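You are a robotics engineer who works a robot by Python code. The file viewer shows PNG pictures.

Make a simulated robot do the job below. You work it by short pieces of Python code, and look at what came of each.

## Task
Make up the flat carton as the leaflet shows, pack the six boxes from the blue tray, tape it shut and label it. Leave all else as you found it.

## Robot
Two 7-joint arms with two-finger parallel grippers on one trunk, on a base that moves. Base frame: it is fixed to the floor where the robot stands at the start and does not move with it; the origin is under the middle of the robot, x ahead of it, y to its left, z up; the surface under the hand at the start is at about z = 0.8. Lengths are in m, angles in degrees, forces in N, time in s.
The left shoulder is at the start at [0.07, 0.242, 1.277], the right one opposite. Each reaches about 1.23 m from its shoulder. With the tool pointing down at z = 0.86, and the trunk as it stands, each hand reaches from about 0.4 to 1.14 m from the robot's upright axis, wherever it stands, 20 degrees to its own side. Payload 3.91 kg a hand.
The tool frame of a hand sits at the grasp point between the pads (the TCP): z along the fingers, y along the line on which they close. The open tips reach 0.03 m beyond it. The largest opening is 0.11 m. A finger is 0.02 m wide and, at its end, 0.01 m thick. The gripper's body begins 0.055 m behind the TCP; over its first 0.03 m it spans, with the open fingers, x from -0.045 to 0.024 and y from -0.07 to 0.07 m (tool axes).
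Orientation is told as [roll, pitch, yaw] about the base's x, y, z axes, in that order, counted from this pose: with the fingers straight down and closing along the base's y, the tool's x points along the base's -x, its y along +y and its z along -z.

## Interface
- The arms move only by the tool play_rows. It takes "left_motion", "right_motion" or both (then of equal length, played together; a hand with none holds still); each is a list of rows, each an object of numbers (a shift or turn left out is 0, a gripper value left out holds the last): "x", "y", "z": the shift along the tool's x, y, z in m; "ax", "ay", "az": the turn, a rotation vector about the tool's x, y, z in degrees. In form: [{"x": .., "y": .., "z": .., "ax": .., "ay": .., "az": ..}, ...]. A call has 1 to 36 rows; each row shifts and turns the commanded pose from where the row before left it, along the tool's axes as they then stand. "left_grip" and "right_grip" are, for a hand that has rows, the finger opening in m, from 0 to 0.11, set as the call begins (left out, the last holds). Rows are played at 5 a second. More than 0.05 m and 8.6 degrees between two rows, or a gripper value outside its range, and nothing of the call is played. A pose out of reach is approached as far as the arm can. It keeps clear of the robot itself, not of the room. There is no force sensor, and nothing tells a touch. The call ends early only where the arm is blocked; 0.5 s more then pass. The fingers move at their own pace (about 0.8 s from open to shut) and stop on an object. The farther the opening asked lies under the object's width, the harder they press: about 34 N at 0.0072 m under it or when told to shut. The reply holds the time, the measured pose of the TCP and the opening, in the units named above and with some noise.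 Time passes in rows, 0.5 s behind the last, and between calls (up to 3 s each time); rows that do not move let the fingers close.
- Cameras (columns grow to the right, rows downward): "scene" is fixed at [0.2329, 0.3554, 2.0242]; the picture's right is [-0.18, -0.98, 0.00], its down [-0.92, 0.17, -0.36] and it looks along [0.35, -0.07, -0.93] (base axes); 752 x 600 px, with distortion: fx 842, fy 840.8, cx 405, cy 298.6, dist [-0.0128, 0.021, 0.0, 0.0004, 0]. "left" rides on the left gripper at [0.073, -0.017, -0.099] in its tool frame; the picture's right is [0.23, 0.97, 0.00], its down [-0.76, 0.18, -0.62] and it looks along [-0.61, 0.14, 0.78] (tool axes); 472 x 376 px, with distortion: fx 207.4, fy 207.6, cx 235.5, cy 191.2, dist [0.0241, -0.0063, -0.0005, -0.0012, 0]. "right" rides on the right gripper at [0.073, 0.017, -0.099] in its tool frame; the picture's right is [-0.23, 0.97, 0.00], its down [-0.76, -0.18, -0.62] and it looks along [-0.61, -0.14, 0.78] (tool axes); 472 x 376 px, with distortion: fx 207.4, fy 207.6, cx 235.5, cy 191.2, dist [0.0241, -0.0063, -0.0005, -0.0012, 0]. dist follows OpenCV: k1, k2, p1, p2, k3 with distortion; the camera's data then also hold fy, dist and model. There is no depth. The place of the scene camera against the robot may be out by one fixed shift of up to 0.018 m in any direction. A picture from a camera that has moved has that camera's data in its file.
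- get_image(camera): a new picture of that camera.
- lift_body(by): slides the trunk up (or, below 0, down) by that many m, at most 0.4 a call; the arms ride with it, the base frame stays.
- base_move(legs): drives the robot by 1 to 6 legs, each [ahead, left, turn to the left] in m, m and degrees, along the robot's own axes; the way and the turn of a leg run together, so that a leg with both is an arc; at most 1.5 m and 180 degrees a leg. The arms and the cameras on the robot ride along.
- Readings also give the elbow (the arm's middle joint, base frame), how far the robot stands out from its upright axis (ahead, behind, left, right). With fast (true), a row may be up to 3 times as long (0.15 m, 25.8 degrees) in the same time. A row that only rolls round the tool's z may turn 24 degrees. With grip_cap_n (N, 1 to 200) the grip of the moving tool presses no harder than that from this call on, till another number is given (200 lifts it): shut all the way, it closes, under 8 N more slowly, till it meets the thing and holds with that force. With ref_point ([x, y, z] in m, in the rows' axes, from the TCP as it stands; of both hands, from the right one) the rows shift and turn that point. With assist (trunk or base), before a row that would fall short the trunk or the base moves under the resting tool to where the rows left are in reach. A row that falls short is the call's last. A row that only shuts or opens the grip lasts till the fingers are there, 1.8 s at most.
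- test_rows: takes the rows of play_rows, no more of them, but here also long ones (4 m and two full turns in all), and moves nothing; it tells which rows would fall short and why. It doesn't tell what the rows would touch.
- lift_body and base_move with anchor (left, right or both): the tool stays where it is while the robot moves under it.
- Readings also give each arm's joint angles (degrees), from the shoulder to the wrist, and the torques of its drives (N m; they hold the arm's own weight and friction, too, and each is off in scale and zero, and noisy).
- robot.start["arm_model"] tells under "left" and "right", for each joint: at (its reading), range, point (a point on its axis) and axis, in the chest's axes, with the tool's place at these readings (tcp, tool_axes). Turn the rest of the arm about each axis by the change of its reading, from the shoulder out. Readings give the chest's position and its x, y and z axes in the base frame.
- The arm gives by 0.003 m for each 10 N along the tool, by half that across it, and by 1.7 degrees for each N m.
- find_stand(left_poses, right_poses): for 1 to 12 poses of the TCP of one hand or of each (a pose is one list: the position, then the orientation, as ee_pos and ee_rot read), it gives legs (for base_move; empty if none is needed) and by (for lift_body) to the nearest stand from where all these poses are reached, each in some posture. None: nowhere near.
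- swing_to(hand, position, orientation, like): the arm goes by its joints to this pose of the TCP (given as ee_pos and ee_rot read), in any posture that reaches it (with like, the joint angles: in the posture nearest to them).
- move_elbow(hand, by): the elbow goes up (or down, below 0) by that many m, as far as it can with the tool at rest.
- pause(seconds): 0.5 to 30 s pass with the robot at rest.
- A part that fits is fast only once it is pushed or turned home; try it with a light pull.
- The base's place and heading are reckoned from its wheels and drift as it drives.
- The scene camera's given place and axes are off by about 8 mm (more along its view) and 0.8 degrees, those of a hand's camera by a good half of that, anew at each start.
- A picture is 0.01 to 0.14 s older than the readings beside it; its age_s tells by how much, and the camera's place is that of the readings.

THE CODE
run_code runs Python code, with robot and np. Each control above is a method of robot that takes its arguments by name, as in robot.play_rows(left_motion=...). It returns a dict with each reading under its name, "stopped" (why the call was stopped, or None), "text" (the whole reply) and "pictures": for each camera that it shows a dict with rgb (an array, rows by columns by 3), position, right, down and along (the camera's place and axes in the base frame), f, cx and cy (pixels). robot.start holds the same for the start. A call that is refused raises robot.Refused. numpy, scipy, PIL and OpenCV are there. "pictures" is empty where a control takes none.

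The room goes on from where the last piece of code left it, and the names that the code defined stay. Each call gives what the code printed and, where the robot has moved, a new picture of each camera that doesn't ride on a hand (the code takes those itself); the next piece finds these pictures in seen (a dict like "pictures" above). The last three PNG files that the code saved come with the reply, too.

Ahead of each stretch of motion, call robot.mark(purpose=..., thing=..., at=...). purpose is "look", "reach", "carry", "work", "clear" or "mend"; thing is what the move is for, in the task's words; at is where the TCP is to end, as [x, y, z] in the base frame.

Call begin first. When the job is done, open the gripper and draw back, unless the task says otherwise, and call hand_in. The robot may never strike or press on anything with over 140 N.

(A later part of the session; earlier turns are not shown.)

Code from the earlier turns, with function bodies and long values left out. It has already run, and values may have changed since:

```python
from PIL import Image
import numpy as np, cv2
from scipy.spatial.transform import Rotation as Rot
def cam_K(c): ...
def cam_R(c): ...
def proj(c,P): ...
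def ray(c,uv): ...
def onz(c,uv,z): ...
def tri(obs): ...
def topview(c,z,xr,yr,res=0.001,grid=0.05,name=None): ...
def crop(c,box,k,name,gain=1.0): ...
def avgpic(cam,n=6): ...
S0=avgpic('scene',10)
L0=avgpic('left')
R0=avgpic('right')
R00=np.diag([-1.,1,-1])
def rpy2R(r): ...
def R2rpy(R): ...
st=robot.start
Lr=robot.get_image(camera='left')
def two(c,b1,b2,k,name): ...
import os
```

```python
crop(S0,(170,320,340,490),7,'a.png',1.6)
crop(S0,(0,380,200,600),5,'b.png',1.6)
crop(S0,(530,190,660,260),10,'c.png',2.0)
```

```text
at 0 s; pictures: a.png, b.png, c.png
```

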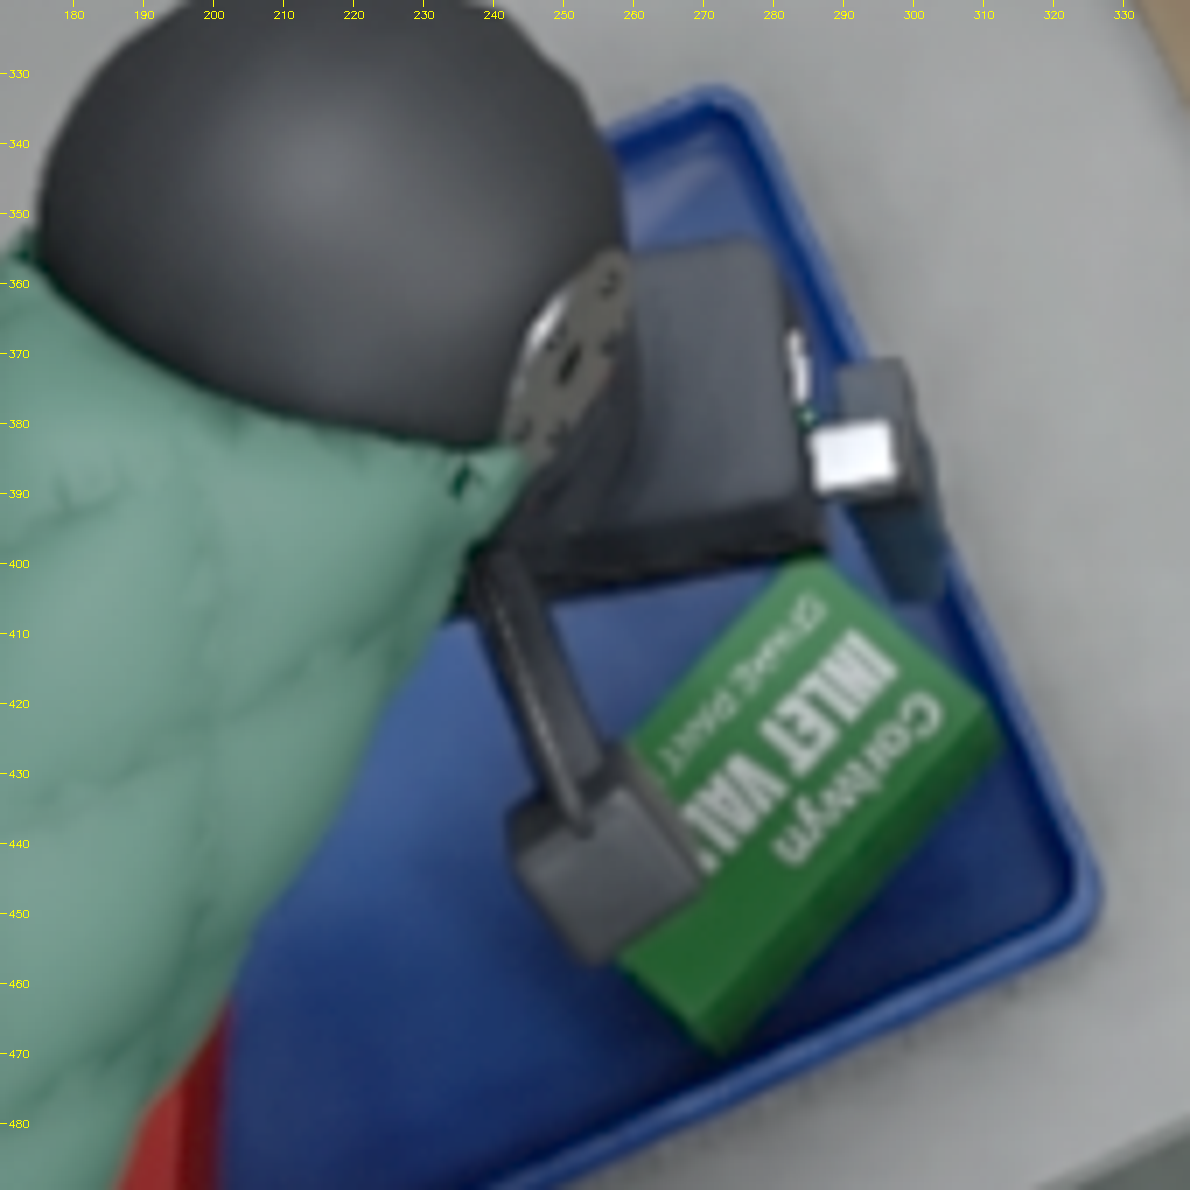

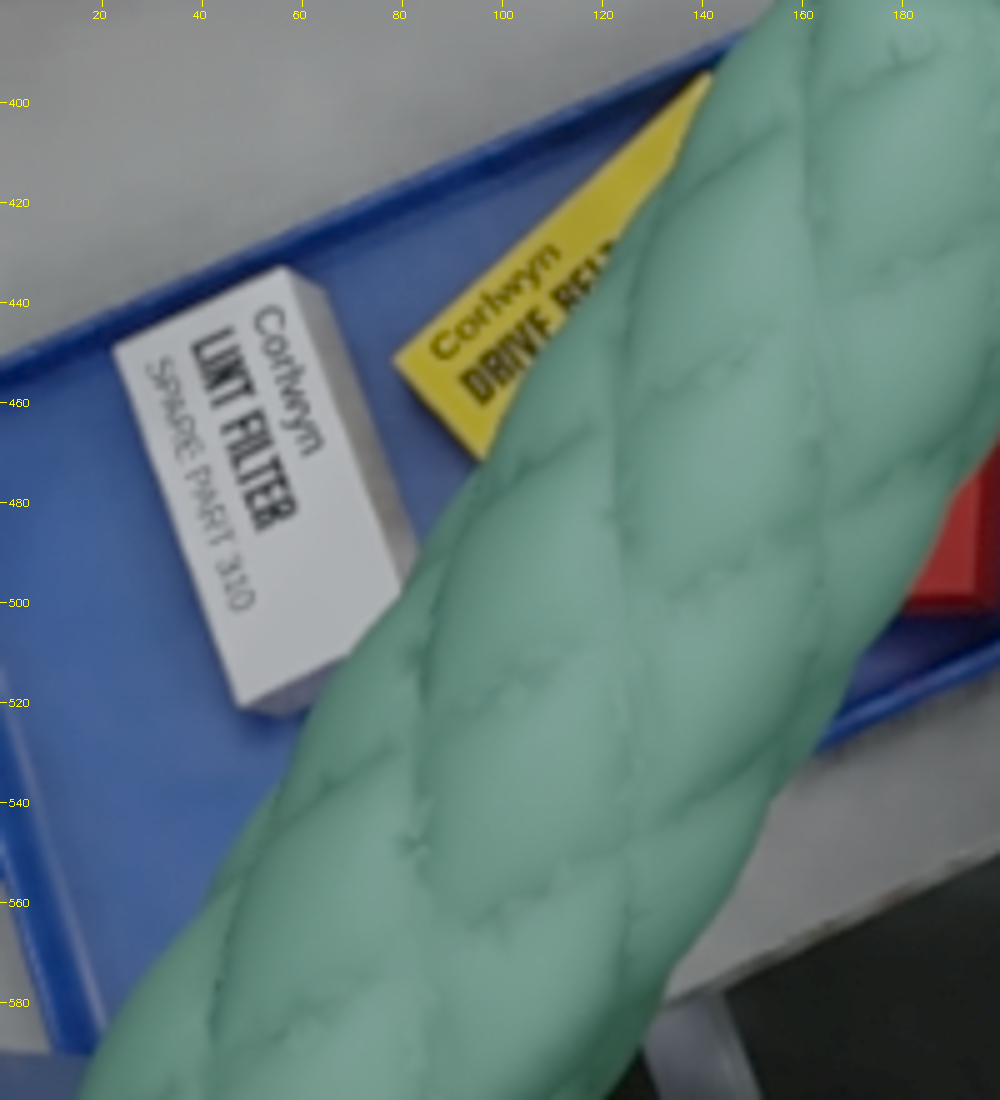

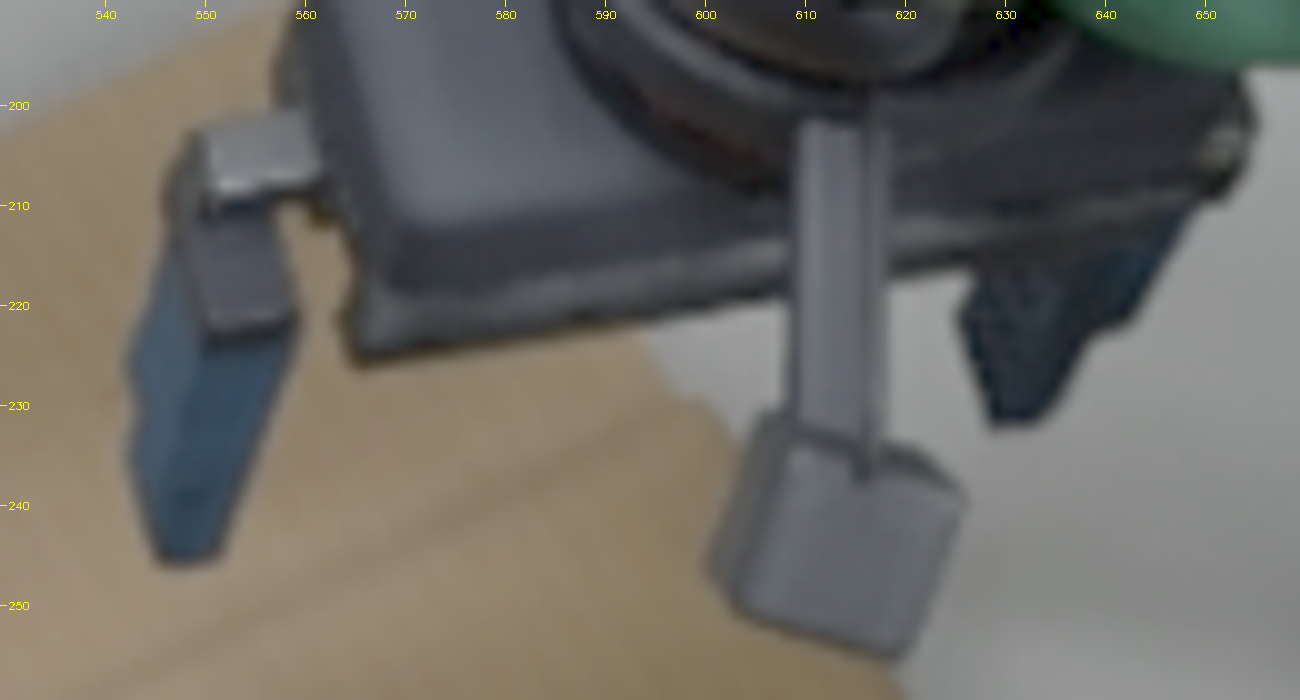

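```python
from scipy.optimize import least_squares
S0['cam']='scene'; L0['cam']='left'; R0['cam']='right'
CAL={k:np.zeros(6) for k in ('scene','left','right')}
def corr(c,cal=None):
    if c.get('corr'): return c
    cal=(cal or CAL)[c['cam']]; M=cam_R(c); d=dict(c)
    d['position']=c['position']+M.T@cal[:3]
    M2=Rot.from_rotvec(cal[3:]).as_matrix()@M
    d['right'],d['down'],d['along']=M2; d['corr']=True
    return d
OBS=[]; KNOWN={}; PLANE={}
def ob(name,*a,s=1.0):
    for c,uv in a: OBS.append((c,name,np.array(uv,float),s))
def tip(c,x,y,w=0.11):  # fingertip pad corner from a hand camera's nominal pose
    return None
def known(name,P,s=0.0008): KNOWN[name]=(np.array(P),s)
pL=np.array(st['left_ee_pos']); RL=rpy2R(st['left_ee_rot']); pR=np.array(st['right_ee_pos']); RR=rpy2R(st['right_ee_rot'])
for nm,p,R,c,lst in (('L',pL,RL,L0,[(.01,-.055,(156.3,134)),(-.01,-.055,(157,159.5)),(.01,.055,(315,166.3)),(-.01,.055,(303.3,187))]),
                     ('R',pR,RR,R0,[(.01,.055,(317.7,131.7)),(-.01,.055,(317.3,158)),(.01,-.055,(154.5,166.8)),(-.01,-.055,(166,188.3))])):
    for x,y,uv in lst:
        n='%s%+.2f%+.3f'%(nm,x,y); known(n,p+R@np.array([x*0.95,y,0.03])); ob(n,(c,uv),s=0.7)
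ob('R+0.01+0.055',(S0,(551.5,245.3))); ob('R+0.01-0.055',(S0,(628.3,232.7))); ob('R-0.01-0.055',(S0,(625,220.5))); ob('L+0.01-0.055',(S0,(297,405.5)))
ob('c_fl',(S0,(323.5,302.5)),(L0,(149.5,200.5)))
ob('c_nlp',(S0,(376.5,412)),(L0,(95,70)))
ob('c_slot',(S0,(425.7,254)),(L0,(39.5,210.5)),(R0,(442.5,114.5)))
ob('c_sloti',(S0,(453,302)),(R0,(444.5,26)))
ob('c_frp',(S0,(600,229.5)),(R0,(203.5,162)))
ob('c_nrp',(S0,(635.5,283)),(R0,(144.5,85)))
for n in ('c_fl','c_nlp','c_slot','c_sloti','c_frp','c_nrp'): PLANE[n]='zc'
ob('g1',(S0,(310.5,420.5)),(L0,(175.5,95))); ob('g2',(S0,(270,464.5)),(L0,(254,48.5))); ob('g3',(S0,(284.5,397)),(L0,(201.5,138)),s=1.5)
ob('w1',(S0,(56.5,432.5)),(L0,(436,189))); ob('y1',(S0,(78,451.5)),(L0,(432,165.5))); ob('y2',(S0,(141,393.5)),(L0,(339.5,192.5)))
ob('r1',(S0,(194.5,498.5)),(L0,(379,46.5)))
def run_ba(verbose=True):
    global CAL,PTS,ZS
    names=sorted(set(o[1] for o in OBS)); zs=sorted(set(PLANE.values()))
    P0=[]
    for n in names:
        if n in KNOWN: P0.append(KNOWN[n][0])
        else:
            oo=[(corr(c),uv) for c,m,uv,s in OBS if m==n]
            P0.append(tri(oo)[0] if len(oo)>1 else onz(oo[0][0],oo[0][1],0.8)[0])
    x0=np.r_[CAL['scene'],CAL['left'],CAL['right'],np.full(len(zs),0.8),np.ravel(P0)]
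    idx={n:i for i,n in enumerate(names)}
    def un(x): return dict(scene=x[:6],left=x[6:12],right=x[12:18]),dict(zip(zs,x[18:18+len(zs)])),x[18+len(zs):].reshape(-1,3)
    def f(x):
        cal,z,P=un(x); r=[]; cache={}
        for c,n,uv,s in OBS:
            if id(c) not in cache: cache[id(c)]=corr(c,cal)
            r+=list((proj(cache[id(c)],P[idx[n]])[0]-uv)/s)
        for n,(Q,s) in KNOWN.items():
            if n in idx: r+=list((P[idx[n]]-Q)/s)
        for n,k in PLANE.items():
            if n in idx: r.append((P[idx[n]][2]-z[k])/0.0008)
        r+=list(cal['scene'][:3]/0.011)+list(cal['scene'][3:]/np.radians(0.6))
        for k in ('left','right'): r+=list(cal[k][:3]/0.003)+list(cal[k][3:]/np.radians(0.35))
        return np.array(r)
    sol=least_squares(f,x0,x_scale=0.01,loss='soft_l1',f_scale=2.0)
    CAL,ZS,P=un(sol.x); PTS=dict(zip(names,P))
    if verbose:
        for k in CAL: print(k,(CAL[k][:3]*1000).round(1),np.degrees(CAL[k][3:]).round(2))
        cov=np.linalg.inv(sol.jac.T@sol.jac)
        print(ZS,np.sqrt(np.diag(cov))[18:18+len(zs)])
        r=f(sol.x)
        for i,(c,n,uv,s) in enumerate(OBS):
            if np.abs(r[2*i:2*i+2]).max()>1.2: print('res',n,c['cam'],(r[2*i:2*i+2]*s).round(1))
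run_ba()
for n in PTS: print(n,PTS[n].round(4))
```

```text
scene [-3.9  2.1 22.6] [-0.18  0.49  0.41]
left [-0.9 -2.3  0.5] [-0.09 -0.18 -0.08]
right [ 1.2 -2.   4.5] [-0.24  0.12 -0.04]
{'zc': np.float64(0.80760009707446)} [0.00196561]
res c_fl scene [-0.1  1.3]
res c_fl left [-0.5  2.2]
res c_nlp scene [-1.6 -0.6]
L+0.01+0.055 [0.5248 0.5659 0.9316]
L+0.01-0.055 [0.5253 0.4557 0.9321]
L-0.01+0.055 [0.5439 0.5658 0.9315]
L-0.01-0.055 [0.5443 0.4559 0.9319]
R+0.01+0.055 [0.696  0.0729 0.9192]
R+0.01-0.055 [ 0.696  -0.0376  0.9196]
R-0.01+0.055 [0.7149 0.0728 0.9192]
R-0.01-0.055 [ 0.7151 -0.0378  0.9197]
c_fl [0.7088 0.4081 0.8073]
c_frp [ 0.758  -0.0373  0.8076]
c_nlp [0.5305 0.3577 0.8073]
c_nrp [ 0.6593 -0.0672  0.8076]
c_slot [0.7625 0.2394 0.8082]
c_sloti [0.6777 0.2137 0.8075]
g1 [0.5245 0.4486 0.8449]
g2 [0.4721 0.5112 0.8488]
g3 [0.5628 0.479  0.8452]
r1 [0.4468 0.6199 0.835 ]
w1 [0.5726 0.8063 0.8286]
y1 [0.5435 0.7801 0.8204]
y2 [0.6132 0.6872 0.8187]
at 0 s; pictures: none, as the robot has not moved
```

```python
Sc=corr(S0)
E=onz(Sc,[(750,275.5),(660,322.3),(397,448.5),(133,580.3)],0.8); print(E.round(4))
d=E[-1]-E[0]; TH=np.arctan2(-d[0],d[1]); print(np.degrees(TH))
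TF=Rot.from_euler('z',TH).as_matrix()   # table frame -> base
def T2B(p): return np.array(p,float)@TF.T
def B2T(p): return np.array(p,float)@TF
print('edge',B2T(E).round(4))
for nm,uv in dict(fl=(323.5,302.5),nl=(407.5,467.3),nl_top=(406,464.3),nr=(666.5,332.5),nslotL=(513.5,409),nslotR=(518,409.5),nlp=(376.5,412),flp=(346.5,354),nrp=(635.5,283),frp=(600,229.5),Bn=(485,356.5),Bf=(453,302),fslot=(428,250.5)).items():
    print(nm,B2T(onz(Sc,[uv],0.807))[0].round(4))
print('fr',B2T(onz(corr(R0),[(240.5,205)],0.807)).round(4))
print('leaflet foot',B2T(onz(Sc,[(162,270),(412,187)],0.8)).round(3))
print('tray',B2T(onz(Sc,[(273,332),(327,449),(12,590)],0.82)).round(3))
print('label stand foot',B2T(onz(Sc,[(436,164),(507.5,172.5)],0.8)).round(3))
def topT(c,z,ar,lr,res=0.001,grid=0.05,name='top.png',gain=1.3):
    c=dict(corr(c)); c['position']=B2T(c['position'])
    for k in ('right','down','along'): c[k]=B2T(c[k])
    c['rgb']=np.clip(255*(c['rgb']/255.)**(1/gain),0,255).astype(np.uint8)
    return topview(c,z,ar,lr,res,grid,name)
_=topT(S0,0.803,(0.45,1.2),(-0.5,0.85))
```

```text
[[ 0.6428 -0.2474  0.8   ]
 [ 0.5929 -0.089   0.8   ]
 [ 0.4732  0.3353  0.8   ]
 [ 0.3579  0.7196  0.8   ]]
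16.419706549687888
edge [[ 0.5467 -0.419   0.8   ]
 [ 0.5436 -0.253   0.8   ]
 [ 0.5487  0.1879  0.8   ]
 [ 0.5467  0.5891  0.8   ]]
fl [0.7973 0.1901 0.807 ]
nl [0.5169 0.1869 0.807 ]
nl_top [0.5216 0.1869 0.807 ]
nr [ 0.5243 -0.2498  0.807 ]
nslotL [0.5239 0.012  0.807 ]
nslotR [0.5204 0.0065 0.807 ]
nlp [0.6083 0.1915 0.807 ]
flp [0.7073 0.1933 0.807 ]
nrp [ 0.6133 -0.2509  0.807 ]
frp [ 0.7155 -0.2495  0.807 ]
Bn [0.6123 0.0112 0.807 ]
Bf [0.7102 0.0136 0.807 ]
fslot [0.8038 0.0086 0.807 ]
fr [[ 0.8078 -0.2452  0.807 ]]
leaflet foot [[ 0.962  0.392  0.8  ]
 [ 0.918 -0.021  0.8  ]]
tray [[0.783 0.278 0.82 ]
 [0.588 0.278 0.82 ]
 [0.603 0.733 0.82 ]]
label stand foot [[ 0.939 -0.075  0.8  ]
 [ 0.873 -0.171  0.8  ]]
at 0 s; pictures: top.png
```

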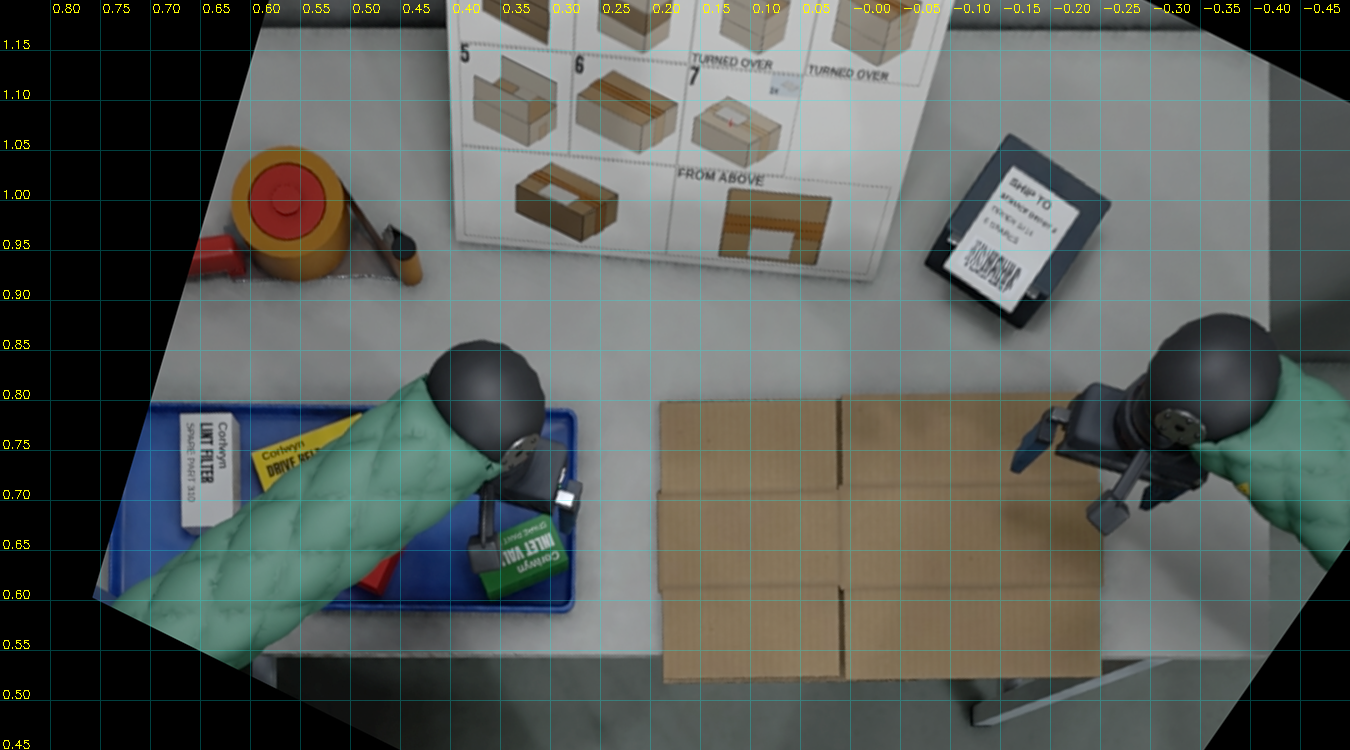

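```python
from scipy.spatial.transform import Slerp
A_=np.array([1.,0,0]); L_=np.array([0,1.,0]); U_=np.array([0,0,1.])
def rot(ax,deg): return Rot.from_rotvec(np.array(ax,float)/np.linalg.norm(ax)*np.radians(deg)).as_matrix()
def ori(z,x):
    z=np.array(z,float); z/=np.linalg.norm(z); x=np.array(x,float); x=x-z*(x@z); x/=np.linalg.norm(x)
    return np.c_[x,np.cross(z,x),z]
# all poses below are (p,R) in the table frame
def meas(r,h): return B2T(r[h+'_ee_pos']), TF.T@rpy2R(r[h+'_ee_rot'])
CMD={'left':(B2T([0.5346,0.5108,0.9617]),TF.T@R00),'right':(B2T([0.7056,0.0177,0.9494]),TF.T@R00)}
LAST=robot.start
def ang(R1,R2): return np.degrees(np.linalg.norm(Rot.from_matrix(R1.T@R2).as_rotvec()))
def lerp(a,b,t):
    rv=Rot.from_matrix(a[1].T@b[1]).as_rotvec()
    return (np.array(a[0])+(np.array(b[0])-np.array(a[0]))*t, a[1]@Rot.from_rotvec(rv*t).as_matrix())
def seg(a,b,v=0.04,w=8.0,n=None):
    if n is None: n=max(1,int(np.ceil(max(np.linalg.norm(np.array(b[0])-a[0])/v,ang(a[1],b[1])/w)-1e-9)))
    return [lerp(a,b,(i+1)/n) for i in range(n)]
def path(start,*wps,v=0.04,w=8.0):
    out=[]; a=start
    for b in wps:
        vv=b[2] if len(b)>2 else v
        out+=seg(a,b[:2],vv,w); a=b[:2]
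    return out
def smooth(start,wps,n=None,v=0.04,w=8.0,ease=True):
    # flowing path through/near waypoints (corners rounded), resampled evenly
    P=[start]+[x[:2] for x in wps]; D=[start]
    for a,b in zip(P[:-1],P[1:]): D+=seg(a,b,v/6,w/6)
    for it in range(12):
        D=[D[0]]+[lerp(D[i],lerp(D[i-1],D[i+1],0.5),0.5) for i in range(1,len(D)-1)]+[D[-1]]
    s=np.r_[0,np.cumsum([max(np.linalg.norm(b[0]-a[0])/v,ang(a[1],b[1])/w) for a,b in zip(D[:-1],D[1:])])]
    if n is None: n=int(np.ceil(s[-1]))+(1 if ease else 0)
    wt=np.ones(n)
    if ease and n>=3: wt[0]=0.6; wt[-1]=0.45
    ts=np.cumsum(wt)/wt.sum()*s[-1]; out=[]
    for t in ts:
        i=min(np.searchsorted(s,t,side='right')-1,len(D)-2); out.append(lerp(D[i],D[i+1],min(1,(t-s[i])/max(s[i+1]-s[i],1e-9))))
    return out
def torows(start,poses):
    rows=[]; p,R=start
    for q,Q in poses:
        d=R.T@(np.array(q)-p); rv=np.degrees(Rot.from_matrix(R.T@Q).as_rotvec())
        rows.append(dict(x=float(d[0]),y=float(d[1]),z=float(d[2]),ax=float(rv[0]),ay=float(rv[1]),az=float(rv[2]))); p,R=np.array(q),Q
    return rows
def padto(l,n): return l+[l[-1]]*(n-len(l))
def report(r,hs=('left','right')):
    for h in hs:
        p,R=meas(r,h); e=p-CMD[h][0]; rv=np.degrees(Rot.from_matrix(R@CMD[h][1].T).as_rotvec())
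        print(h,'p',p.round(4),'err mm',(e*1000).round(1),'rot err',rv.round(1),'w',r[h+'_gripper_width'],'q',r[h+'_joint angles'],'tq',r[h+'_joint torques'],'elb',B2T(r[h+'_elbow']).round(2))
    print('t',r['time_s'],'stopped',r['stopped'],'chest',r['chest position'])
def play(left=None,right=None,lg=None,rg=None,quiet=False,**kw):
    global LAST
    n=max(len(left or []),len(right or []))
    if left: left=padto(left,n)
    if right: right=padto(right,n)
    for i in range(0,n,36):
        a={}
        for h,ps,g in (('left',left,lg),('right',right,rg)):
            if ps:
                a[h+'_motion']=torows(CMD[h],ps[i:i+36])
                if g is not None and i==0: a[h+'_grip']=g
        r=robot.play_rows(**a,**kw); LAST=r
        for h,ps in (('left',left),('right',right)):
            if ps: CMD[h]=(np.array(ps[i:i+36][-1][0],float),ps[i:i+36][-1][1])
        if r['stopped']:
            print('STOPPED',r['text']); report(r)
            for h,ps in (('left',left),('right',right)):
                if ps: CMD[h]=meas(r,h)
            raise RuntimeError('stopped')
    if not quiet: report(r,[h for h,ps in (('left',left),('right',right)) if ps])
    return r
def test(left=None,right=None):
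    n=max(len(left or []),len(right or [])); a={}
    k=int(np.ceil(n/36))
    for h,ps in (('left',left),('right',right)):
        if ps:
            ps=padto(ps,n); ps=ps[::-1][::k][::-1]; a[h+'_motion']=torows(CMD[h],ps)
    r=robot.test_rows(**a); print(r['text']); return r
def mark(purpose,thing,at): robot.mark(purpose=purpose,thing=thing,at=[float(x) for x in T2B(at).round(3)])
def grip(lg=None,rg=None,n=1,**kw):
    return play([CMD['left']]*n if lg is not None else None,[CMD['right']]*n if rg is not None else None,lg,rg,**kw)
def pic(cam,n=4):
    c=avgpic(cam,n); c['cam']=cam; return c
# arm model
AM=robot.start['arm_model']
def fk(h,q,r=None):
    r=r or LAST; m=AM[h]; R=np.eye(3); t=np.zeros(3); pts=[]; axs=[]
    for i in range(7):
        p=R@np.array(m['point'][i])+t; a=R@np.array(m['axis'][i]); pts.append(p); axs.append(a/np.linalg.norm(a))
        Q=rot(a,q[i]-m['at'][i]); R=Q@R; t=Q@(t-p)+p
    C=TF.T@np.array(r['chest axes']).T; c=B2T(r['chest position'])
    return C@(R@np.array(m['tcp'])+t)+c, C@R@np.array(m['tool_axes']).T, np.array(pts)@C.T+c, np.array(axs)@C.T
for h in ('left','right'):
    p,R,pts,axs=fk(h,robot.start[h+'_joint angles']); print(h,p.round(4),meas(robot.start,h)[0].round(4),ang(R,meas(robot.start,h)[1]),pts.round(3))
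RH=ori(A_,-L_); LH=ori(A_,L_)
Rpre=(np.array([0.468,-0.165,0.8035]),RH)
pr=smooth(CMD['right'],[(np.array([0.49,-0.175,0.92]),lerp(CMD['right'],Rpre,0.7)[1]),Rpre])
def flapR(Rh,phi): return rot(L_,phi)@Rh
Lpre=(np.array([0.591,-0.028,0.806])+rot(L_,25)@np.array([-0.145,0,0]),flapR(LH,25))
pl=smooth(CMD['left'],[Lpre])
print(len(pr),len(pl),Lpre)
test(pl,pr)
```

```text
left [0.6499 0.3375 0.9673] [0.6572 0.3389 0.9617] 0.4965370441815353 [[0.111 0.13  1.277]
 [0.136 0.213 1.277]
 [0.18  0.366 1.248]
 [0.318 0.713 1.175]
 [0.443 0.608 1.164]
 [0.649 0.337 1.157]
 [0.649 0.337 1.102]]
right [ 0.6728 -0.185   0.9559] [ 0.6818 -0.1825  0.9494] 0.5310673129504705 [[ 2.300e-02 -1.690e-01  1.277e+00]
 [-1.000e-03 -2.530e-01  1.277e+00]
 [ 1.030e-01 -3.570e-01  1.210e+00]
 [ 3.730e-01 -5.770e-01  1.057e+00]
 [ 4.890e-01 -4.630e-01  1.076e+00]
 [ 6.720e-01 -1.850e-01  1.146e+00]
 [ 6.720e-01 -1.850e-01  1.091e+00]]
18 13 (array([ 0.45958537, -0.028     ,  0.86727965]), array([[ 0.        ,  0.42261826,  0.90630779],
       [ 1.        ,  0.        ,  0.        ],
       [ 0.        ,  0.90630779, -0.42261826]]))
left hand would fall short: row 7, 8, 9 (row 7: joint 4 at its end (1 is at the shoulder); short by 0.023 m and 5.0 degrees; another posture of the arm reaches the last pose; with assist the robot looks for a place from which the rows are in reach)
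right hand would fall short: row 14, 15, 16, 17, 18 (row 14: joint 3, 5 at its end (1 is at the shoulder); short by 0.022 m and 7.0 degrees; another posture of the arm reaches the last pose; with assist the robot looks for a place from which the rows are in reach)
at 0 s; pictures: scene
```

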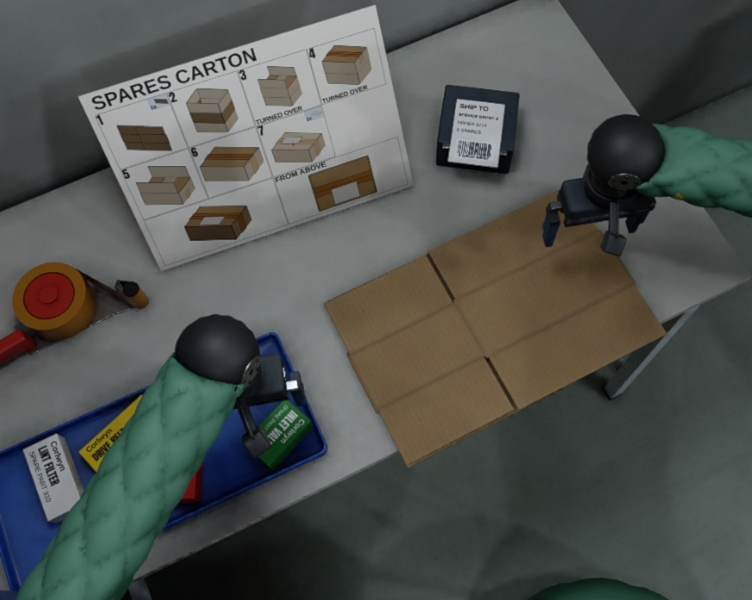

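```python
LIM=np.array(AM['left']['range'])
def chest(dz=0,da=0,dl=0,dyaw=0,r=None):
    r=r or LAST; Q=rot(U_,dyaw)
    c=Q@np.array(r['chest position'])+T2B([da,dl,dz]); return {'chest position':c,'chest axes':(Q@np.array(r['chest axes']).T).T}
def rod(a,t):
    K=np.array([[0,-a[2],a[1]],[a[2],0,-a[0]],[-a[1],a[0],0]]); return np.eye(3)+np.sin(t)*K+(1-np.cos(t))*K@K
AMn={h:dict(pt=np.array(AM[h]['point']),ax=np.array(AM[h]['axis'])/np.linalg.norm(AM[h]['axis'],axis=1,keepdims=True),at=np.array(AM[h]['at']),tcp=np.array(AM[h]['tcp']),ta=np.array(AM[h]['tool_axes']).T) for h in AM}
def fk(h,q,r=None):
    r=r or LAST; m=AMn[h]; R=np.eye(3); t=np.zeros(3); pts=[]; axs=[]
    for i in range(7):
        p=R@m['pt'][i]+t; a=R@m['ax'][i]; pts.append(p); axs.append(a)
        Q=rod(a,np.radians(q[i]-m['at'][i])); R=Q@R; t=Q@(t-p)+p
    C=TF.T@np.array(r['chest axes']).T; c=B2T(r['chest position'])
    return C@(R@m['tcp']+t)+c, C@R@m['ta'], np.array(pts)@C.T+c, np.array(axs)@C.T
def ik(h,pose,q0,r=None,it=40,k0=0.5):
    q=np.array(q0,float); mid=LIM.mean(1); hw=(LIM[:,1]-LIM[:,0])/2
    for i in range(it):
        p,R,pts,axs=fk(h,q,r); e=np.r_[pose[0]-p,0.3*Rot.from_matrix(pose[1]@R.T).as_rotvec()]
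        J=np.r_[np.cross(axs,p-pts).T,0.3*axs.T]
        Ji=J.T@np.linalg.inv(J@J.T+1e-4*np.eye(6))
        g=-k0*((q-mid)/hw)**5*(0.3 if i<it-5 else 0)
        dq=np.degrees(Ji@e+(np.eye(7)-Ji@J)@g); dq*=min(1,20/max(np.abs(dq).max(),1e-9))
        q=np.clip(q+dq,LIM[:,0]+1,LIM[:,1]-1)
    p,R,pts,axs=fk(h,q,r)
    return q,np.linalg.norm(p-pose[0])+0.003*ang(R,pose[1]),pts
def margin(q): return np.minimum(q-LIM[:,0],LIM[:,1]-q).min()
def track(h,poses,q0,r=None,show=3):
    q=np.array(q0); out=[]
    for i,ps in enumerate(poses):
        q,e,pts=ik(h,ps,q,r,it=12); out.append((q,e,pts))
        if show and (i%show==0 or i==len(poses)-1): print(i,q.round(0),'err %.3f'%e,'m %.0f'%margin(q),'elb',pts[3].round(2))
    return out
def allik(h,pose,r=None,n=25):
    rs=np.random.RandomState(0); sol=[]
    for i in range(n):
        q,e,pts=ik(h,pose,rs.uniform(LIM[:,0],LIM[:,1])*0.8,r,it=70)
        if e<0.004 and not any(np.abs(q-s[0]).max()<25 for s in sol): sol.append((q,pts))
    sol.sort(key=lambda s:-margin(s[0]))
    for q,pts in sol[:5]: print('   ',q.round(0),'m %.0f'%margin(q),'elb',pts[3].round(2))
    return sol
for nm,r in (('now',chest()),('up.2',chest(0.2)),('turn back.12',chest(0,-0.12,0,16.4))):
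    print(nm); print(' R'); allik('right',Rpre,r); print(' L'); allik('left',Lpre,r)
```

```text
now
 R
    [-27.   6. -24. 124. 128.  10. 136.] m 20 elb [-0.22 -0.23  0.78]
    [-29.  -0. -20. 124. -12.  -6. -88.] m 20 elb [-0.22 -0.17  0.79]
    [-14.  25. -42. 124. -72. -32. -12.] m 20 elb [-0.15 -0.42  0.78]
    [ 13.  40. -74. 124. -68. -60.   2.] m 20 elb [ 0.02 -0.59  0.85]
    [ -33.  -11.  -13.  124. -121.   12.   15.] m 12 elb [-0.21 -0.07  0.81]
 L
    [-27.   3. -30. 139. 127.  62. 132.] m 5 elb [-0.07  0.28  0.78]
    [-21.  12. -36. 139. -53. -72. -41.] m 5 elb [0.01 0.35 0.77]
up.2
 R
    [ -1.  30. -62.  99. -94. -47.  25.] m 45 elb [-0.06 -0.49  0.99]
    [ -23.    7.  -25.   99.   32.   18. -124.] m 30 elb [-0.19 -0.25  0.97]
    [ -25.    2.  -19.   99.    7.   16. -103.] m 25 elb [-0.19 -0.2   0.97]
    [-27.  -6. -12.  99. -27.  17. -75.] m 17 elb [-0.19 -0.13  0.98]
    [-28. -12.  -6.  99. 131. -22. 122.] m 11 elb [-0.18 -0.08  0.99]
 L
    [-21.  18. -39. 118. -61. -62. -15.] m 26 elb [0.03 0.4  0.98]
    [-33.  -4. -19. 118. 116.  37. 148.] m 19 elb [-0.13  0.24  1.01]
    [  20.   37.  -88.  118.  138.   97. -168.] m 4 elb [0.37 0.45 1.05]
turn back.12
 R
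    [-21.   2. -10. 121. 130.  14. 137.] m 23 elb [-0.21 -0.25  0.76]
    [-20.   7. -14. 121. -59. -18. -31.] m 23 elb [-0.2  -0.3   0.76]
    [ -8.  32. -37. 121. -67. -45.  -5.] m 23 elb [-0.08 -0.51  0.81]
    [ 27.  49. -81. 121. -59. -75.  12.] m 23 elb [ 0.13 -0.62  0.94]
    [-22.  -6.  -5. 121. -15.  -9. -84.] m 17 elb [-0.22 -0.18  0.77]
 L
    [ -8.  -1. -35. 126. 141.  62. 121.] m 18 elb [-0.1   0.21  0.74]
    [  3.  12. -46. 126. -37. -73. -43.] m 18 elb [0.   0.33 0.74]
    [ 38.  29. -82. 126. -23. -93.  -9.] m 18 elb [0.25 0.47 0.89]
at 0 s; pictures: none, as the robot has not moved
```

```python
def plan_open(xR,lR,lL=-0.03):
    RH_=ori(A_,xR*L_); ac=0.591
    pre=(np.array([0.468,lR,0.8035]),RH_)
    pr=smooth(CMD['right'],[(np.array([0.49,lR,0.92]),lerp(CMD['right'],pre,0.7)[1]),pre])
    def onflap(l,r,phi,Rh,z=0.806): return (np.array([ac,l,z])+rot(L_,phi)@np.array([-r,0,0]),rot(L_,phi)@Rh)
    pr+=path(pre,(np.array([0.513,lR,0.8035]),RH_),onflap(lR,0.098,25,RH_))
    pl=smooth(CMD['left'],[onflap(lL,0.145,25,LH)]); pl+=path(pl[-1],onflap(lL,0.088,25,LH),onflap(lL,0.088,55,LH))
    D=np.array([0,-0.07,0.803])
    for th in list(range(10,111,10))+[100,90]:
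        Q=rot(A_,-th); f=max(0,1-th/70)
        p,R=onflap(lR,0.088,20*f,RH_); pr.append((D+Q@(p-D),Q@R))
        p,R=onflap(lL,0.088,55*f,LH); pl.append((p+Q@np.array([0,-0.18,0])+np.array([0,0.18,0]),R))
    c0=np.array([0.641,0.06,0.893]); c1=np.array([0.72,-0.03,0.945]); a,b=pl[-1],pr[-1]
    for t in np.linspace(0,1,13)[1:]:
        Q=rot(L_,90*t); c=c0+(c1-c0)*t+U_*0.07*np.sin(np.pi*t)
        pl.append((c+Q@(a[0]-c0),Q@a[1])); pr.append((c+Q@(b[0]-c0),Q@b[1]))
    return pl,pr
qL0=robot.start['left_joint angles']; qR0=robot.start['right_joint angles']
for nm,r in (('up.2',chest(0.2)),('turn up.15',chest(0.15,0,0,16.4)),('turn back.15 up.1',chest(0.1,-0.15,0,16.4))):
    print('=====',nm)
    for xR,lR in ((-1,-0.17),(1,-0.21)):
        pl,pr=plan_open(xR,lR); print('R',xR); track('right',pr,qR0,r,show=5)
    print('L'); track('left',pl,qL0,r,show=5)
```

```text
===== up.2
R -1
0 [  59.   25.  -87.   96. -122.   84. -110.] err 0.000 m 31 elb [ 0.36 -0.56  1.22]
5 [  76.   20. -120.  110. -144.   84.  -99.] err 0.000 m 20 elb [ 0.43 -0.54  1.33]
10 [  83.    3. -146.  117. -163.  100.  -90.] err 0.012 m 1 elb [ 0.51 -0.41  1.38]
15 [  78.  -14. -146.  111. -163.  114.  -93.] err 0.266 m 1 elb [ 0.52 -0.25  1.34]
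20 [  80.  -16. -146.  108. -163.  107.  -98.] err 0.309 m 1 elb [ 0.53 -0.23  1.35]
25 [  82.  -13. -146.  113. -163.  105. -124.] err 0.225 m 1 elb [ 0.53 -0.26  1.38]
30 [  84.  -22. -146.  112. -163.  114. -168.] err 0.256 m 1 elb [ 0.53 -0.18  1.39]
35 [  86.  -22. -146.  108. -163.  114. -171.] err 0.296 m 1 elb [ 0.53 -0.18  1.41]
40 [ 117.  -22. -146.  128. -162.   76. -171.] err 0.199 m 1 elb [ 0.5  -0.17  1.67]
45 [ 134.  -22. -146.  117. -163.    8. -171.] err 0.251 m 1 elb [ 0.42 -0.15  1.8 ]
48 [ 128.  -21. -146.   99. -163.  -30. -171.] err 0.361 m 1 elb [ 0.46 -0.16  1.76]
R 1
0 [  56.   27.  -84.   97. -122.   81. -107.] err 0.000 m 34 elb [ 0.34 -0.57  1.2 ]
5 [  41.   41.  -81.  116. -157.   54.  -73.] err 0.000 m 7 elb [ 0.18 -0.65  1.16]
10 [ -23.    6.  -15.  118. -155.   27. -130.] err 0.000 m 9 elb [-0.19 -0.25  0.97]
15 [ -17.   16.  -31.   98. -125.  -22. -138.] err 0.000 m 34 elb [-0.15 -0.35  0.96]
20 [ -25.  -15.   -4.  112. -158.   28. -132.] err 0.000 m 6 elb [-0.14 -0.06  0.99]
25 [ -28.   -9.  -16.  112. -163.    1. -171.] err 0.004 m 1 elb [-0.18 -0.1   0.99]
30 [ -29.  -13.  -24.  110. -163.   -4. -171.] err 0.180 m 1 elb [-0.18 -0.06  1.  ]
35 [ -24.  -13.  -25.  125. -163.   34. -171.] err 0.195 m 1 elb [-0.14 -0.07  0.99]
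40 [  63.   28.  -86.  121. -151.   84. -105.] err 0.000 m 13 elb [ 0.36 -0.59  1.26]
45 [  80.   19.  -99.   87.  -99.   78. -126.] err 0.000 m 37 elb [ 0.45 -0.53  1.38]
L
0 [  0.  67. -25. 117.  54. -80.  32.] err 0.000 m 27 elb [0.31 0.68 1.25]
5 [ 10.  56. -54. 128.   8. -89.  31.] err 0.000 m 16 elb [0.33 0.61 1.16]
10 [  5.  39. -67. 122. -39. -90.   8.] err 0.000 m 22 elb [0.28 0.49 1.04]
15 [ -0.  31. -55. 116. -40. -77.  -7.] err 0.000 m 28 elb [0.22 0.45 1.  ]
20 [ -3.  30. -47. 125. -30. -82. -20.] err 0.000 m 19 elb [0.2  0.45 0.99]
25 [-17.  39. -43. 125. -78. -70.   5.] err 0.000 m 19 elb [0.13 0.55 1.05]
30 [-22.  50. -39. 128. -76. -71.  14.] err 0.000 m 16 elb [0.14 0.63 1.13]
35 [ -4.  45. -28. 143. -17. -83. -27.] err 0.000 m 1 elb [0.24 0.56 1.08]
40 [  30.   45.  -35.  123.   37. -103.  -29.] err 0.000 m 12 elb [0.45 0.5  1.15]
43 [ 49.  46. -56. 100.  64. -97. -29.] err 0.000 m 18 elb [0.54 0.48 1.23]
===== turn up.15
R -1
0 [  56.   45.  -80.  109. -120.   86. -103.] err 0.000 m 29 elb [ 0.41 -0.6   1.2 ]
5 [  74.   41. -114.  122. -146.   91.  -97.] err 0.000 m 18 elb [ 0.48 -0.57  1.29]
10 [  84.   20. -146.  128. -163.  109.  -86.] err 0.007 m 1 elb [ 0.58 -0.41  1.34]
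15 [  79.   -1. -146.  121. -163.  114.  -88.] err 0.265 m 1 elb [ 0.59 -0.21  1.29]
20 [  81.   -2. -146.  118. -163.  114.  -95.] err 0.289 m 1 elb [ 0.6  -0.2   1.31]
25 [  84.    3. -146.  123. -163.  114. -121.] err 0.201 m 1 elb [ 0.6  -0.25  1.34]
30 [  86.  -12. -146.  124. -163.  114. -163.] err 0.292 m 1 elb [ 0.59 -0.11  1.36]
35 [  90.  -22. -146.  121. -149.  114. -171.] err 0.315 m 1 elb [ 0.56 -0.02  1.4 ]
40 [ 119.  -15. -146.  141. -160.   82. -171.] err 0.257 m 1 elb [ 0.54 -0.08  1.65]
45 [ 141.   -9. -146.  132. -163.   11. -171.] err 0.349 m 1 elb [ 0.43 -0.14  1.82]
48 [ 137.   -5. -146.  116. -163.  -26. -171.] err 0.450 m 1 elb [ 0.46 -0.17  1.8 ]
R 1
0 [  53.   47.  -76.  110. -120.   82. -100.] err 0.000 m 33 elb [ 0.39 -0.61  1.19]
5 [  32.   59.  -71.  128. -160.   56.  -63.] err 0.000 m 4 elb [ 0.25 -0.69  1.17]
10 [ -32.   -0.    1.  128. -154.   29. -129.] err 0.000 m 10 elb [-0.19 -0.24  0.95]
15 [ -30.   10.  -12.  109. -126.  -19. -140.] err 0.000 m 32 elb [-0.16 -0.33  0.95]
20 [ -29.  -20.    9.  123. -159.   30. -127.] err 0.000 m 3 elb [-0.15 -0.07  0.96]
25 [ -33.  -16.   -3.  123. -163.    4. -171.] err 0.004 m 1 elb [-0.18 -0.09  0.97]
30 [ -34.  -19.  -12.  121. -163.   -2. -171.] err 0.178 m 1 elb [-0.19 -0.06  0.99]
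35 [ -28.  -19.  -13.  136. -163.   38. -171.] err 0.206 m 1 elb [-0.13 -0.06  0.96]
40 [  54.   45.  -70.  132. -150.   93. -105.] err 0.000 m 12 elb [ 0.41 -0.6   1.2 ]
45 [  78.   41.  -91.  101. -100.   83. -120.] err 0.000 m 32 elb [ 0.49 -0.57  1.34]
L
0 [ 28.  51. -44. 113.  52. -95.  25.] err 0.000 m 20 elb [0.26 0.65 1.12]
5 [ 37.  46. -76. 126.  15. -93.  27.] err 0.000 m 18 elb [0.32 0.61 1.11]
10 [ 26.  32. -86. 122. -30. -93.   5.] err 0.000 m 22 elb [0.28 0.5  1.  ]
15 [ 13.  26. -70. 116. -34. -79. -14.] err 0.000 m 28 elb [0.2  0.44 0.94]
20 [ 10.  23. -60. 124. -25. -85. -28.] err 0.000 m 20 elb [0.18 0.43 0.93]
25 [ -2.  35. -56. 127. -70. -63.  -6.] err 0.000 m 17 elb [0.08 0.53 0.97]
30 [ -6.  45. -50. 130. -68. -60.   1.] err 0.000 m 14 elb [0.05 0.61 1.03]
35 [ 14.  31. -40. 139. -11. -87. -41.] err 0.000 m 5 elb [0.21 0.5  0.97]
40 [  44.   27.  -46.  115.   36. -108.  -35.] err 0.000 m 7 elb [0.43 0.47 1.09]
43 [ 64.  28. -69.  91.  67. -98. -32.] err 0.000 m 17 elb [0.52 0.46 1.22]
===== turn back.15 up.1
R -1
0 [  64.   37.  -78.   91. -114.   87. -114.] err 0.000 m 28 elb [ 0.33 -0.54  1.19]
5 [  81.   38. -111.  109. -136.   84. -108.] err 0.000 m 28 elb [ 0.36 -0.55  1.29]
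10 [  90.   28. -137.  120. -163.   96. -103.] err 0.000 m 1 elb [ 0.41 -0.47  1.35]
15 [  89.    6. -146.  115. -163.  109.  -97.] err 0.191 m 1 elb [ 0.46 -0.28  1.33]
20 [  89.    5. -146.  112. -163.  101. -103.] err 0.231 m 1 elb [ 0.46 -0.27  1.34]
25 [  92.   10. -146.  116. -163.   98. -130.] err 0.149 m 1 elb [ 0.46 -0.31  1.37]
30 [  95.   -3. -146.  117. -163.  110. -171.] err 0.211 m 1 elb [ 0.46 -0.19  1.4 ]
35 [ 103.  -22. -146.  118. -154.  105. -171.] err 0.369 m 1 elb [ 0.41 -0.02  1.46]
40 [ 130.  -13. -146.  131. -163.   60. -171.] err 0.334 m 1 elb [ 0.34 -0.1   1.69]
45 [ 143.   -8. -146.  116. -163.   -8. -171.] err 0.446 m 1 elb [ 0.26 -0.15  1.78]
48 [ 134.   -2. -146.   94. -163.  -46. -171.] err 0.517 m 1 elb [ 0.33 -0.2   1.73]
R 1
0 [  61.   39.  -74.   92. -113.   84. -111.] err 0.000 m 31 elb [ 0.31 -0.55  1.17]
5 [  50.   54.  -75.  115. -144.   54.  -70.] err 0.000 m 20 elb [ 0.19 -0.66  1.16]
10 [ -14.    3.   -1.  122. -163.   39. -116.] err 0.004 m 1 elb [-0.17 -0.27  0.84]
15 [ -17.   -2.   -2.  106. -133.   -1. -139.] err 0.000 m 21 elb [-0.2  -0.22  0.85]
20 [ -10.  -22.   14.  117. -163.   41. -126.] err 0.019 m 1 elb [-0.14 -0.05  0.87]
25 [ -15.  -22.    3.  117. -163.   16. -171.] err 0.020 m 1 elb [-0.17 -0.04  0.88]
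30 [ -16.  -20.   -9.  117. -163.   14. -171.] err 0.199 m 1 elb [-0.18 -0.05  0.88]
35 [  -6.  -14.  -11.  128. -163.   51. -171.] err 0.213 m 1 elb [-0.1  -0.1   0.85]
40 [  71.   42.  -77.  114. -139.   83. -109.] err 0.000 m 25 elb [ 0.33 -0.58  1.24]
45 [  85.   31.  -93.   77.  -93.   83. -134.] err 0.000 m 32 elb [ 0.4  -0.49  1.33]
L
0 [ 43.  42. -46.  95.  54. -98.  17.] err 0.000 m 17 elb [0.22 0.59 1.09]
5 [ 51.  42. -77. 113.  27. -88.  22.] err 0.000 m 27 elb [0.26 0.58 1.12]
10 [ 45.  31. -90. 116. -13. -89.   9.] err 0.000 m 26 elb [0.26 0.49 1.04]
15 [ 35.  26. -78. 109. -16. -79.  -8.] err 0.000 m 35 elb [0.22 0.45 0.97]
20 [ 38.  27. -72. 115.  -4. -85. -16.] err 0.000 m 29 elb [0.23 0.46 0.99]
25 [ 25.  38. -67. 120. -52. -70.  -3.] err 0.000 m 24 elb [0.12 0.55 0.98]
30 [ 19.  47. -59. 123. -51. -63.  -0.] err 0.000 m 21 elb [0.07 0.62 1.01]
35 [ 38.  36. -50. 125.   4. -84. -32.] err 0.000 m 19 elb [0.22 0.54 1.03]
40 [ 65.  28. -61.  95.  50. -95. -36.] err 0.000 m 20 elb [0.37 0.47 1.18]
43 [ 76.  19. -75.  65.  73. -93. -46.] err 0.000 m 22 elb [0.43 0.38 1.26]
at 0 s; pictures: none, as the robot has not moved
```

```python
crop(L0,(270,215,472,300),6,'a.png',1.8)
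Lc=corr(L0); Sc=corr(S0)
def TP(c,uv,z): return B2T(onz(corr(c),uv,z))
def TRI(*obs):
    P,res=tri([(corr(c),np.array(uv,float)) for c,uv in obs]); return B2T(P),res
print('roller top',TP(S0,[(130.3,288.7)],0.856),'roller foot',TP(S0,[(140.5,300.5)],0.803))
print('roll',TP(S0,[(48.5,295.5)],0.856))
for z in (0.82,0.83,0.84): print(z,TP(L0,[(458,238),(469,252),(440,257),(390,243),(392,263)],z).round(3))
for z in (0.82,0.83,0.84): print(z,TP(S0,[(19,329),(24,337),(0,339),(0,351)],z).round(3))
# leaflet top corners on rays
for uv,ft in (((79,96),(162,270)),((375,5),(412,187))):
    f=TP(S0,[ft],0.8)[0]
    for z in (1.0,1.03,1.06,1.09):
        p=TP(S0,[uv],z)[0]; print(z,p.round(3),np.linalg.norm(p-f).round(3))
```

```text
roller top [[0.92492591 0.43930503 0.856     ]] roller foot [[0.92691145 0.43943153 0.803     ]]
roll [[0.96851748 0.55086994 0.856     ]]
0.82 [[0.898 0.718 0.82 ]
 [0.942 0.762 0.82 ]
 [0.955 0.717 0.82 ]
 [0.906 0.605 0.82 ]
 [0.971 0.634 0.82 ]]
0.83 [[0.885 0.702 0.83 ]
 [0.927 0.745 0.83 ]
 [0.939 0.702 0.83 ]
 [0.893 0.594 0.83 ]
 [0.955 0.622 0.83 ]]
0.84 [[0.872 0.686 0.84 ]
 [0.912 0.727 0.84 ]
 [0.924 0.686 0.84 ]
 [0.879 0.583 0.84 ]
 [0.939 0.61  0.84 ]]
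0.82 [[0.956 0.616 0.82 ]
 [0.941 0.613 0.82 ]
 [0.954 0.646 0.82 ]
 [0.936 0.651 0.82 ]]
0.83 [[0.951 0.613 0.83 ]
 [0.936 0.61  0.83 ]
 [0.949 0.642 0.83 ]
 [0.931 0.648 0.83 ]]
0.84 [[0.946 0.61  0.84 ]
 [0.931 0.607 0.84 ]
 [0.943 0.639 0.84 ]
 [0.925 0.645 0.84 ]]
1.0 [1.162 0.385 1.   ] 0.283
1.03 [1.137 0.381 1.03 ] 0.289
1.06 [1.112 0.378 1.06 ] 0.301
1.09 [1.087 0.375 1.09 ] 0.316
1.0 [ 1.118 -0.059  1.   ] 0.285
1.03 [ 1.094 -0.049  1.03 ] 0.291
1.06 [ 1.07  -0.039  1.06 ] 0.302
1.09 [ 1.047 -0.029  1.09 ] 0.317
at 0 s; pictures: a.png
```

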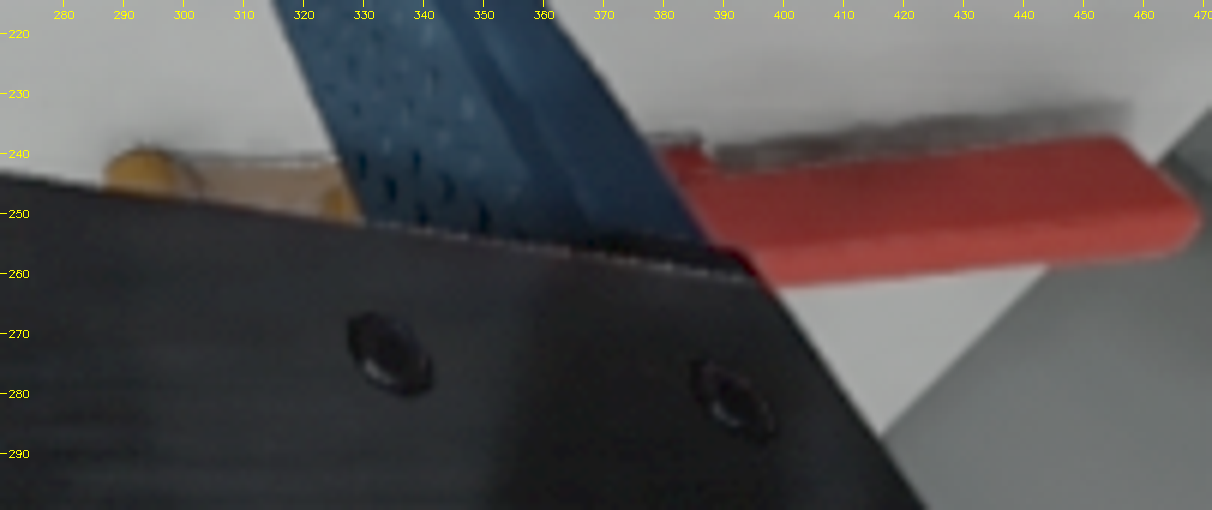

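```python
def gunpose(roller,tilt,beta=40,d=0.21):
    # roller centre, tilt>0: handle leans to the left; returns left TCP pose
    g=rot(A_,-tilt)@(-U_); n=-A_
    z=np.cos(np.radians(beta))*g-np.sin(np.radians(beta))*n; x=np.sin(np.radians(beta))*g+np.cos(np.radians(beta))*n
    return (np.array(roller)-g*d,ori(z,x))
print(gunpose([0.72,0,0.9],30))
def keys(lc,ac=0.72):
    pl,pr=plan_open(-1,-0.17)
    KL=pl[12:33]+[(np.array([0.93,0.65,0.83]),ori([0,-0.766,-0.643],U_))]
    for zt in (0.9,0.99):
        KL+=[gunpose([ac,lc-0.142,zt-0.05],-20),gunpose([ac,lc-0.13,zt+0.012],-10),gunpose([ac,lc+0.13,zt+0.012],40),gunpose([ac,lc+0.142,zt-0.05],50),gunpose([ac,lc,zt+0.012],15)]
    KL+=[(np.array([ac,lc+0.16,z]),ori(-L_,U_)) for z in (0.88,1.0)]
    KL+=[(np.array(p),R00) for p in ((0.74,0.65,0.83),(ac,lc,1.08),(ac,lc,0.85),(ac,lc+0.1,1.05))]
    KR=pr[17:36]+[(np.array([ac,lc-0.16,z]),ori(L_,U_)) for z in (0.88,1.0)]
    KR+=[(np.array([ac-0.03,lc,z]),ori([0.7,0.2,-0.7],U_)) for z in (0.92,1.0)]+[(np.array([0.87,-0.11,0.87]),ori([0.82,-0.57,0],L_))]
    return [np.array([p-0.19*R[:,2] for p,R in K]) for K in (KL,KR)]
res=[]
for lc in (-0.08,-0.03):
  WL,WR=keys(lc)
  for da in (-0.15,-0.1,-0.05,0,0.05):
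    for dl in (0,0.1,0.15,0.2,0.25,0.3):
        for yaw in (-16.4,-8,0,8,16):
            for dz in (0,0.05,0.1,0.15,0.2):
                Q=rot(U_,yaw); o=np.array([da,dl,1.277+dz])
                dL=np.linalg.norm(WL-(o+Q@[0.07,0.242,0]),axis=1); dR=np.linalg.norm(WR-(o+Q@[0.07,-0.242,0]),axis=1)
                res.append((min(dL.min()-0.40,dR.min()-0.40,2*(1.035-dL.max()),2*(1.035-dR.max())),lc,da,dl,yaw,dz,dL.min(),dL.max(),dR.min(),dR.max()))
res.sort(reverse=True)
for r in res[:12]: print(np.round(r,3))
print('no drive'); 
for r in [r for r in res if r[2]==0 and r[3]==0][:5]: print(np.round(r,3))
```

```text
(array([0.72      , 0.105     , 1.08186533]), array([[-7.66044443e-01,  2.77555756e-17,  6.42787610e-01],
       [-3.21393805e-01,  8.66025404e-01, -3.83022222e-01],
       [-5.56670399e-01, -5.00000000e-01, -6.63413948e-01]]))
[ 0.118 -0.03   0.     0.3   -8.     0.05   0.519  0.971  0.518  0.924]
[ 0.112 -0.03   0.05   0.3   -8.     0.15   0.512  0.967  0.57   0.942]
[ 0.112 -0.08   0.05   0.25  -8.     0.15   0.512  0.967  0.57   0.942]
[ 0.11  -0.03   0.     0.3   -8.     0.1    0.544  0.98   0.56   0.949]
[ 0.109 -0.03   0.05   0.3   -8.     0.2    0.529  0.981  0.597  0.972]
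[  0.108  -0.03    0.      0.3   -16.4     0.1     0.508   0.949   0.579
   0.975]
[ 0.108 -0.03   0.05   0.25   0.     0.1    0.515  0.964  0.508  0.87 ]
[ 0.107 -0.03   0.05   0.3    0.     0.1    0.533  0.982  0.518  0.894]
[ 0.107 -0.08   0.05   0.25   0.     0.1    0.524  0.982  0.517  0.894]
[ 0.106 -0.03   0.     0.25  -8.     0.1    0.524  0.982  0.553  0.927]
[ 0.106 -0.08   0.     0.25  -8.     0.1    0.524  0.982  0.553  0.949]
[  0.103  -0.03    0.      0.25  -16.4     0.15    0.505   0.984   0.614
   0.981]
no drive
[ -0.052  -0.03    0.      0.    -16.4     0.05    0.348   1.054   0.525
   0.885]
[ -0.052  -0.08    0.      0.    -16.4     0.05    0.348   1.054   0.525
   0.885]
[-0.064 -0.03   0.     0.    -8.     0.     0.336  1.053  0.464  0.829]
[-0.064 -0.08   0.     0.    -8.     0.     0.336  1.053  0.464  0.829]
[-0.07  -0.03   0.     0.    -8.     0.05   0.371  1.07   0.502  0.855]
at 0 s; pictures: none, as the robot has not moved
```

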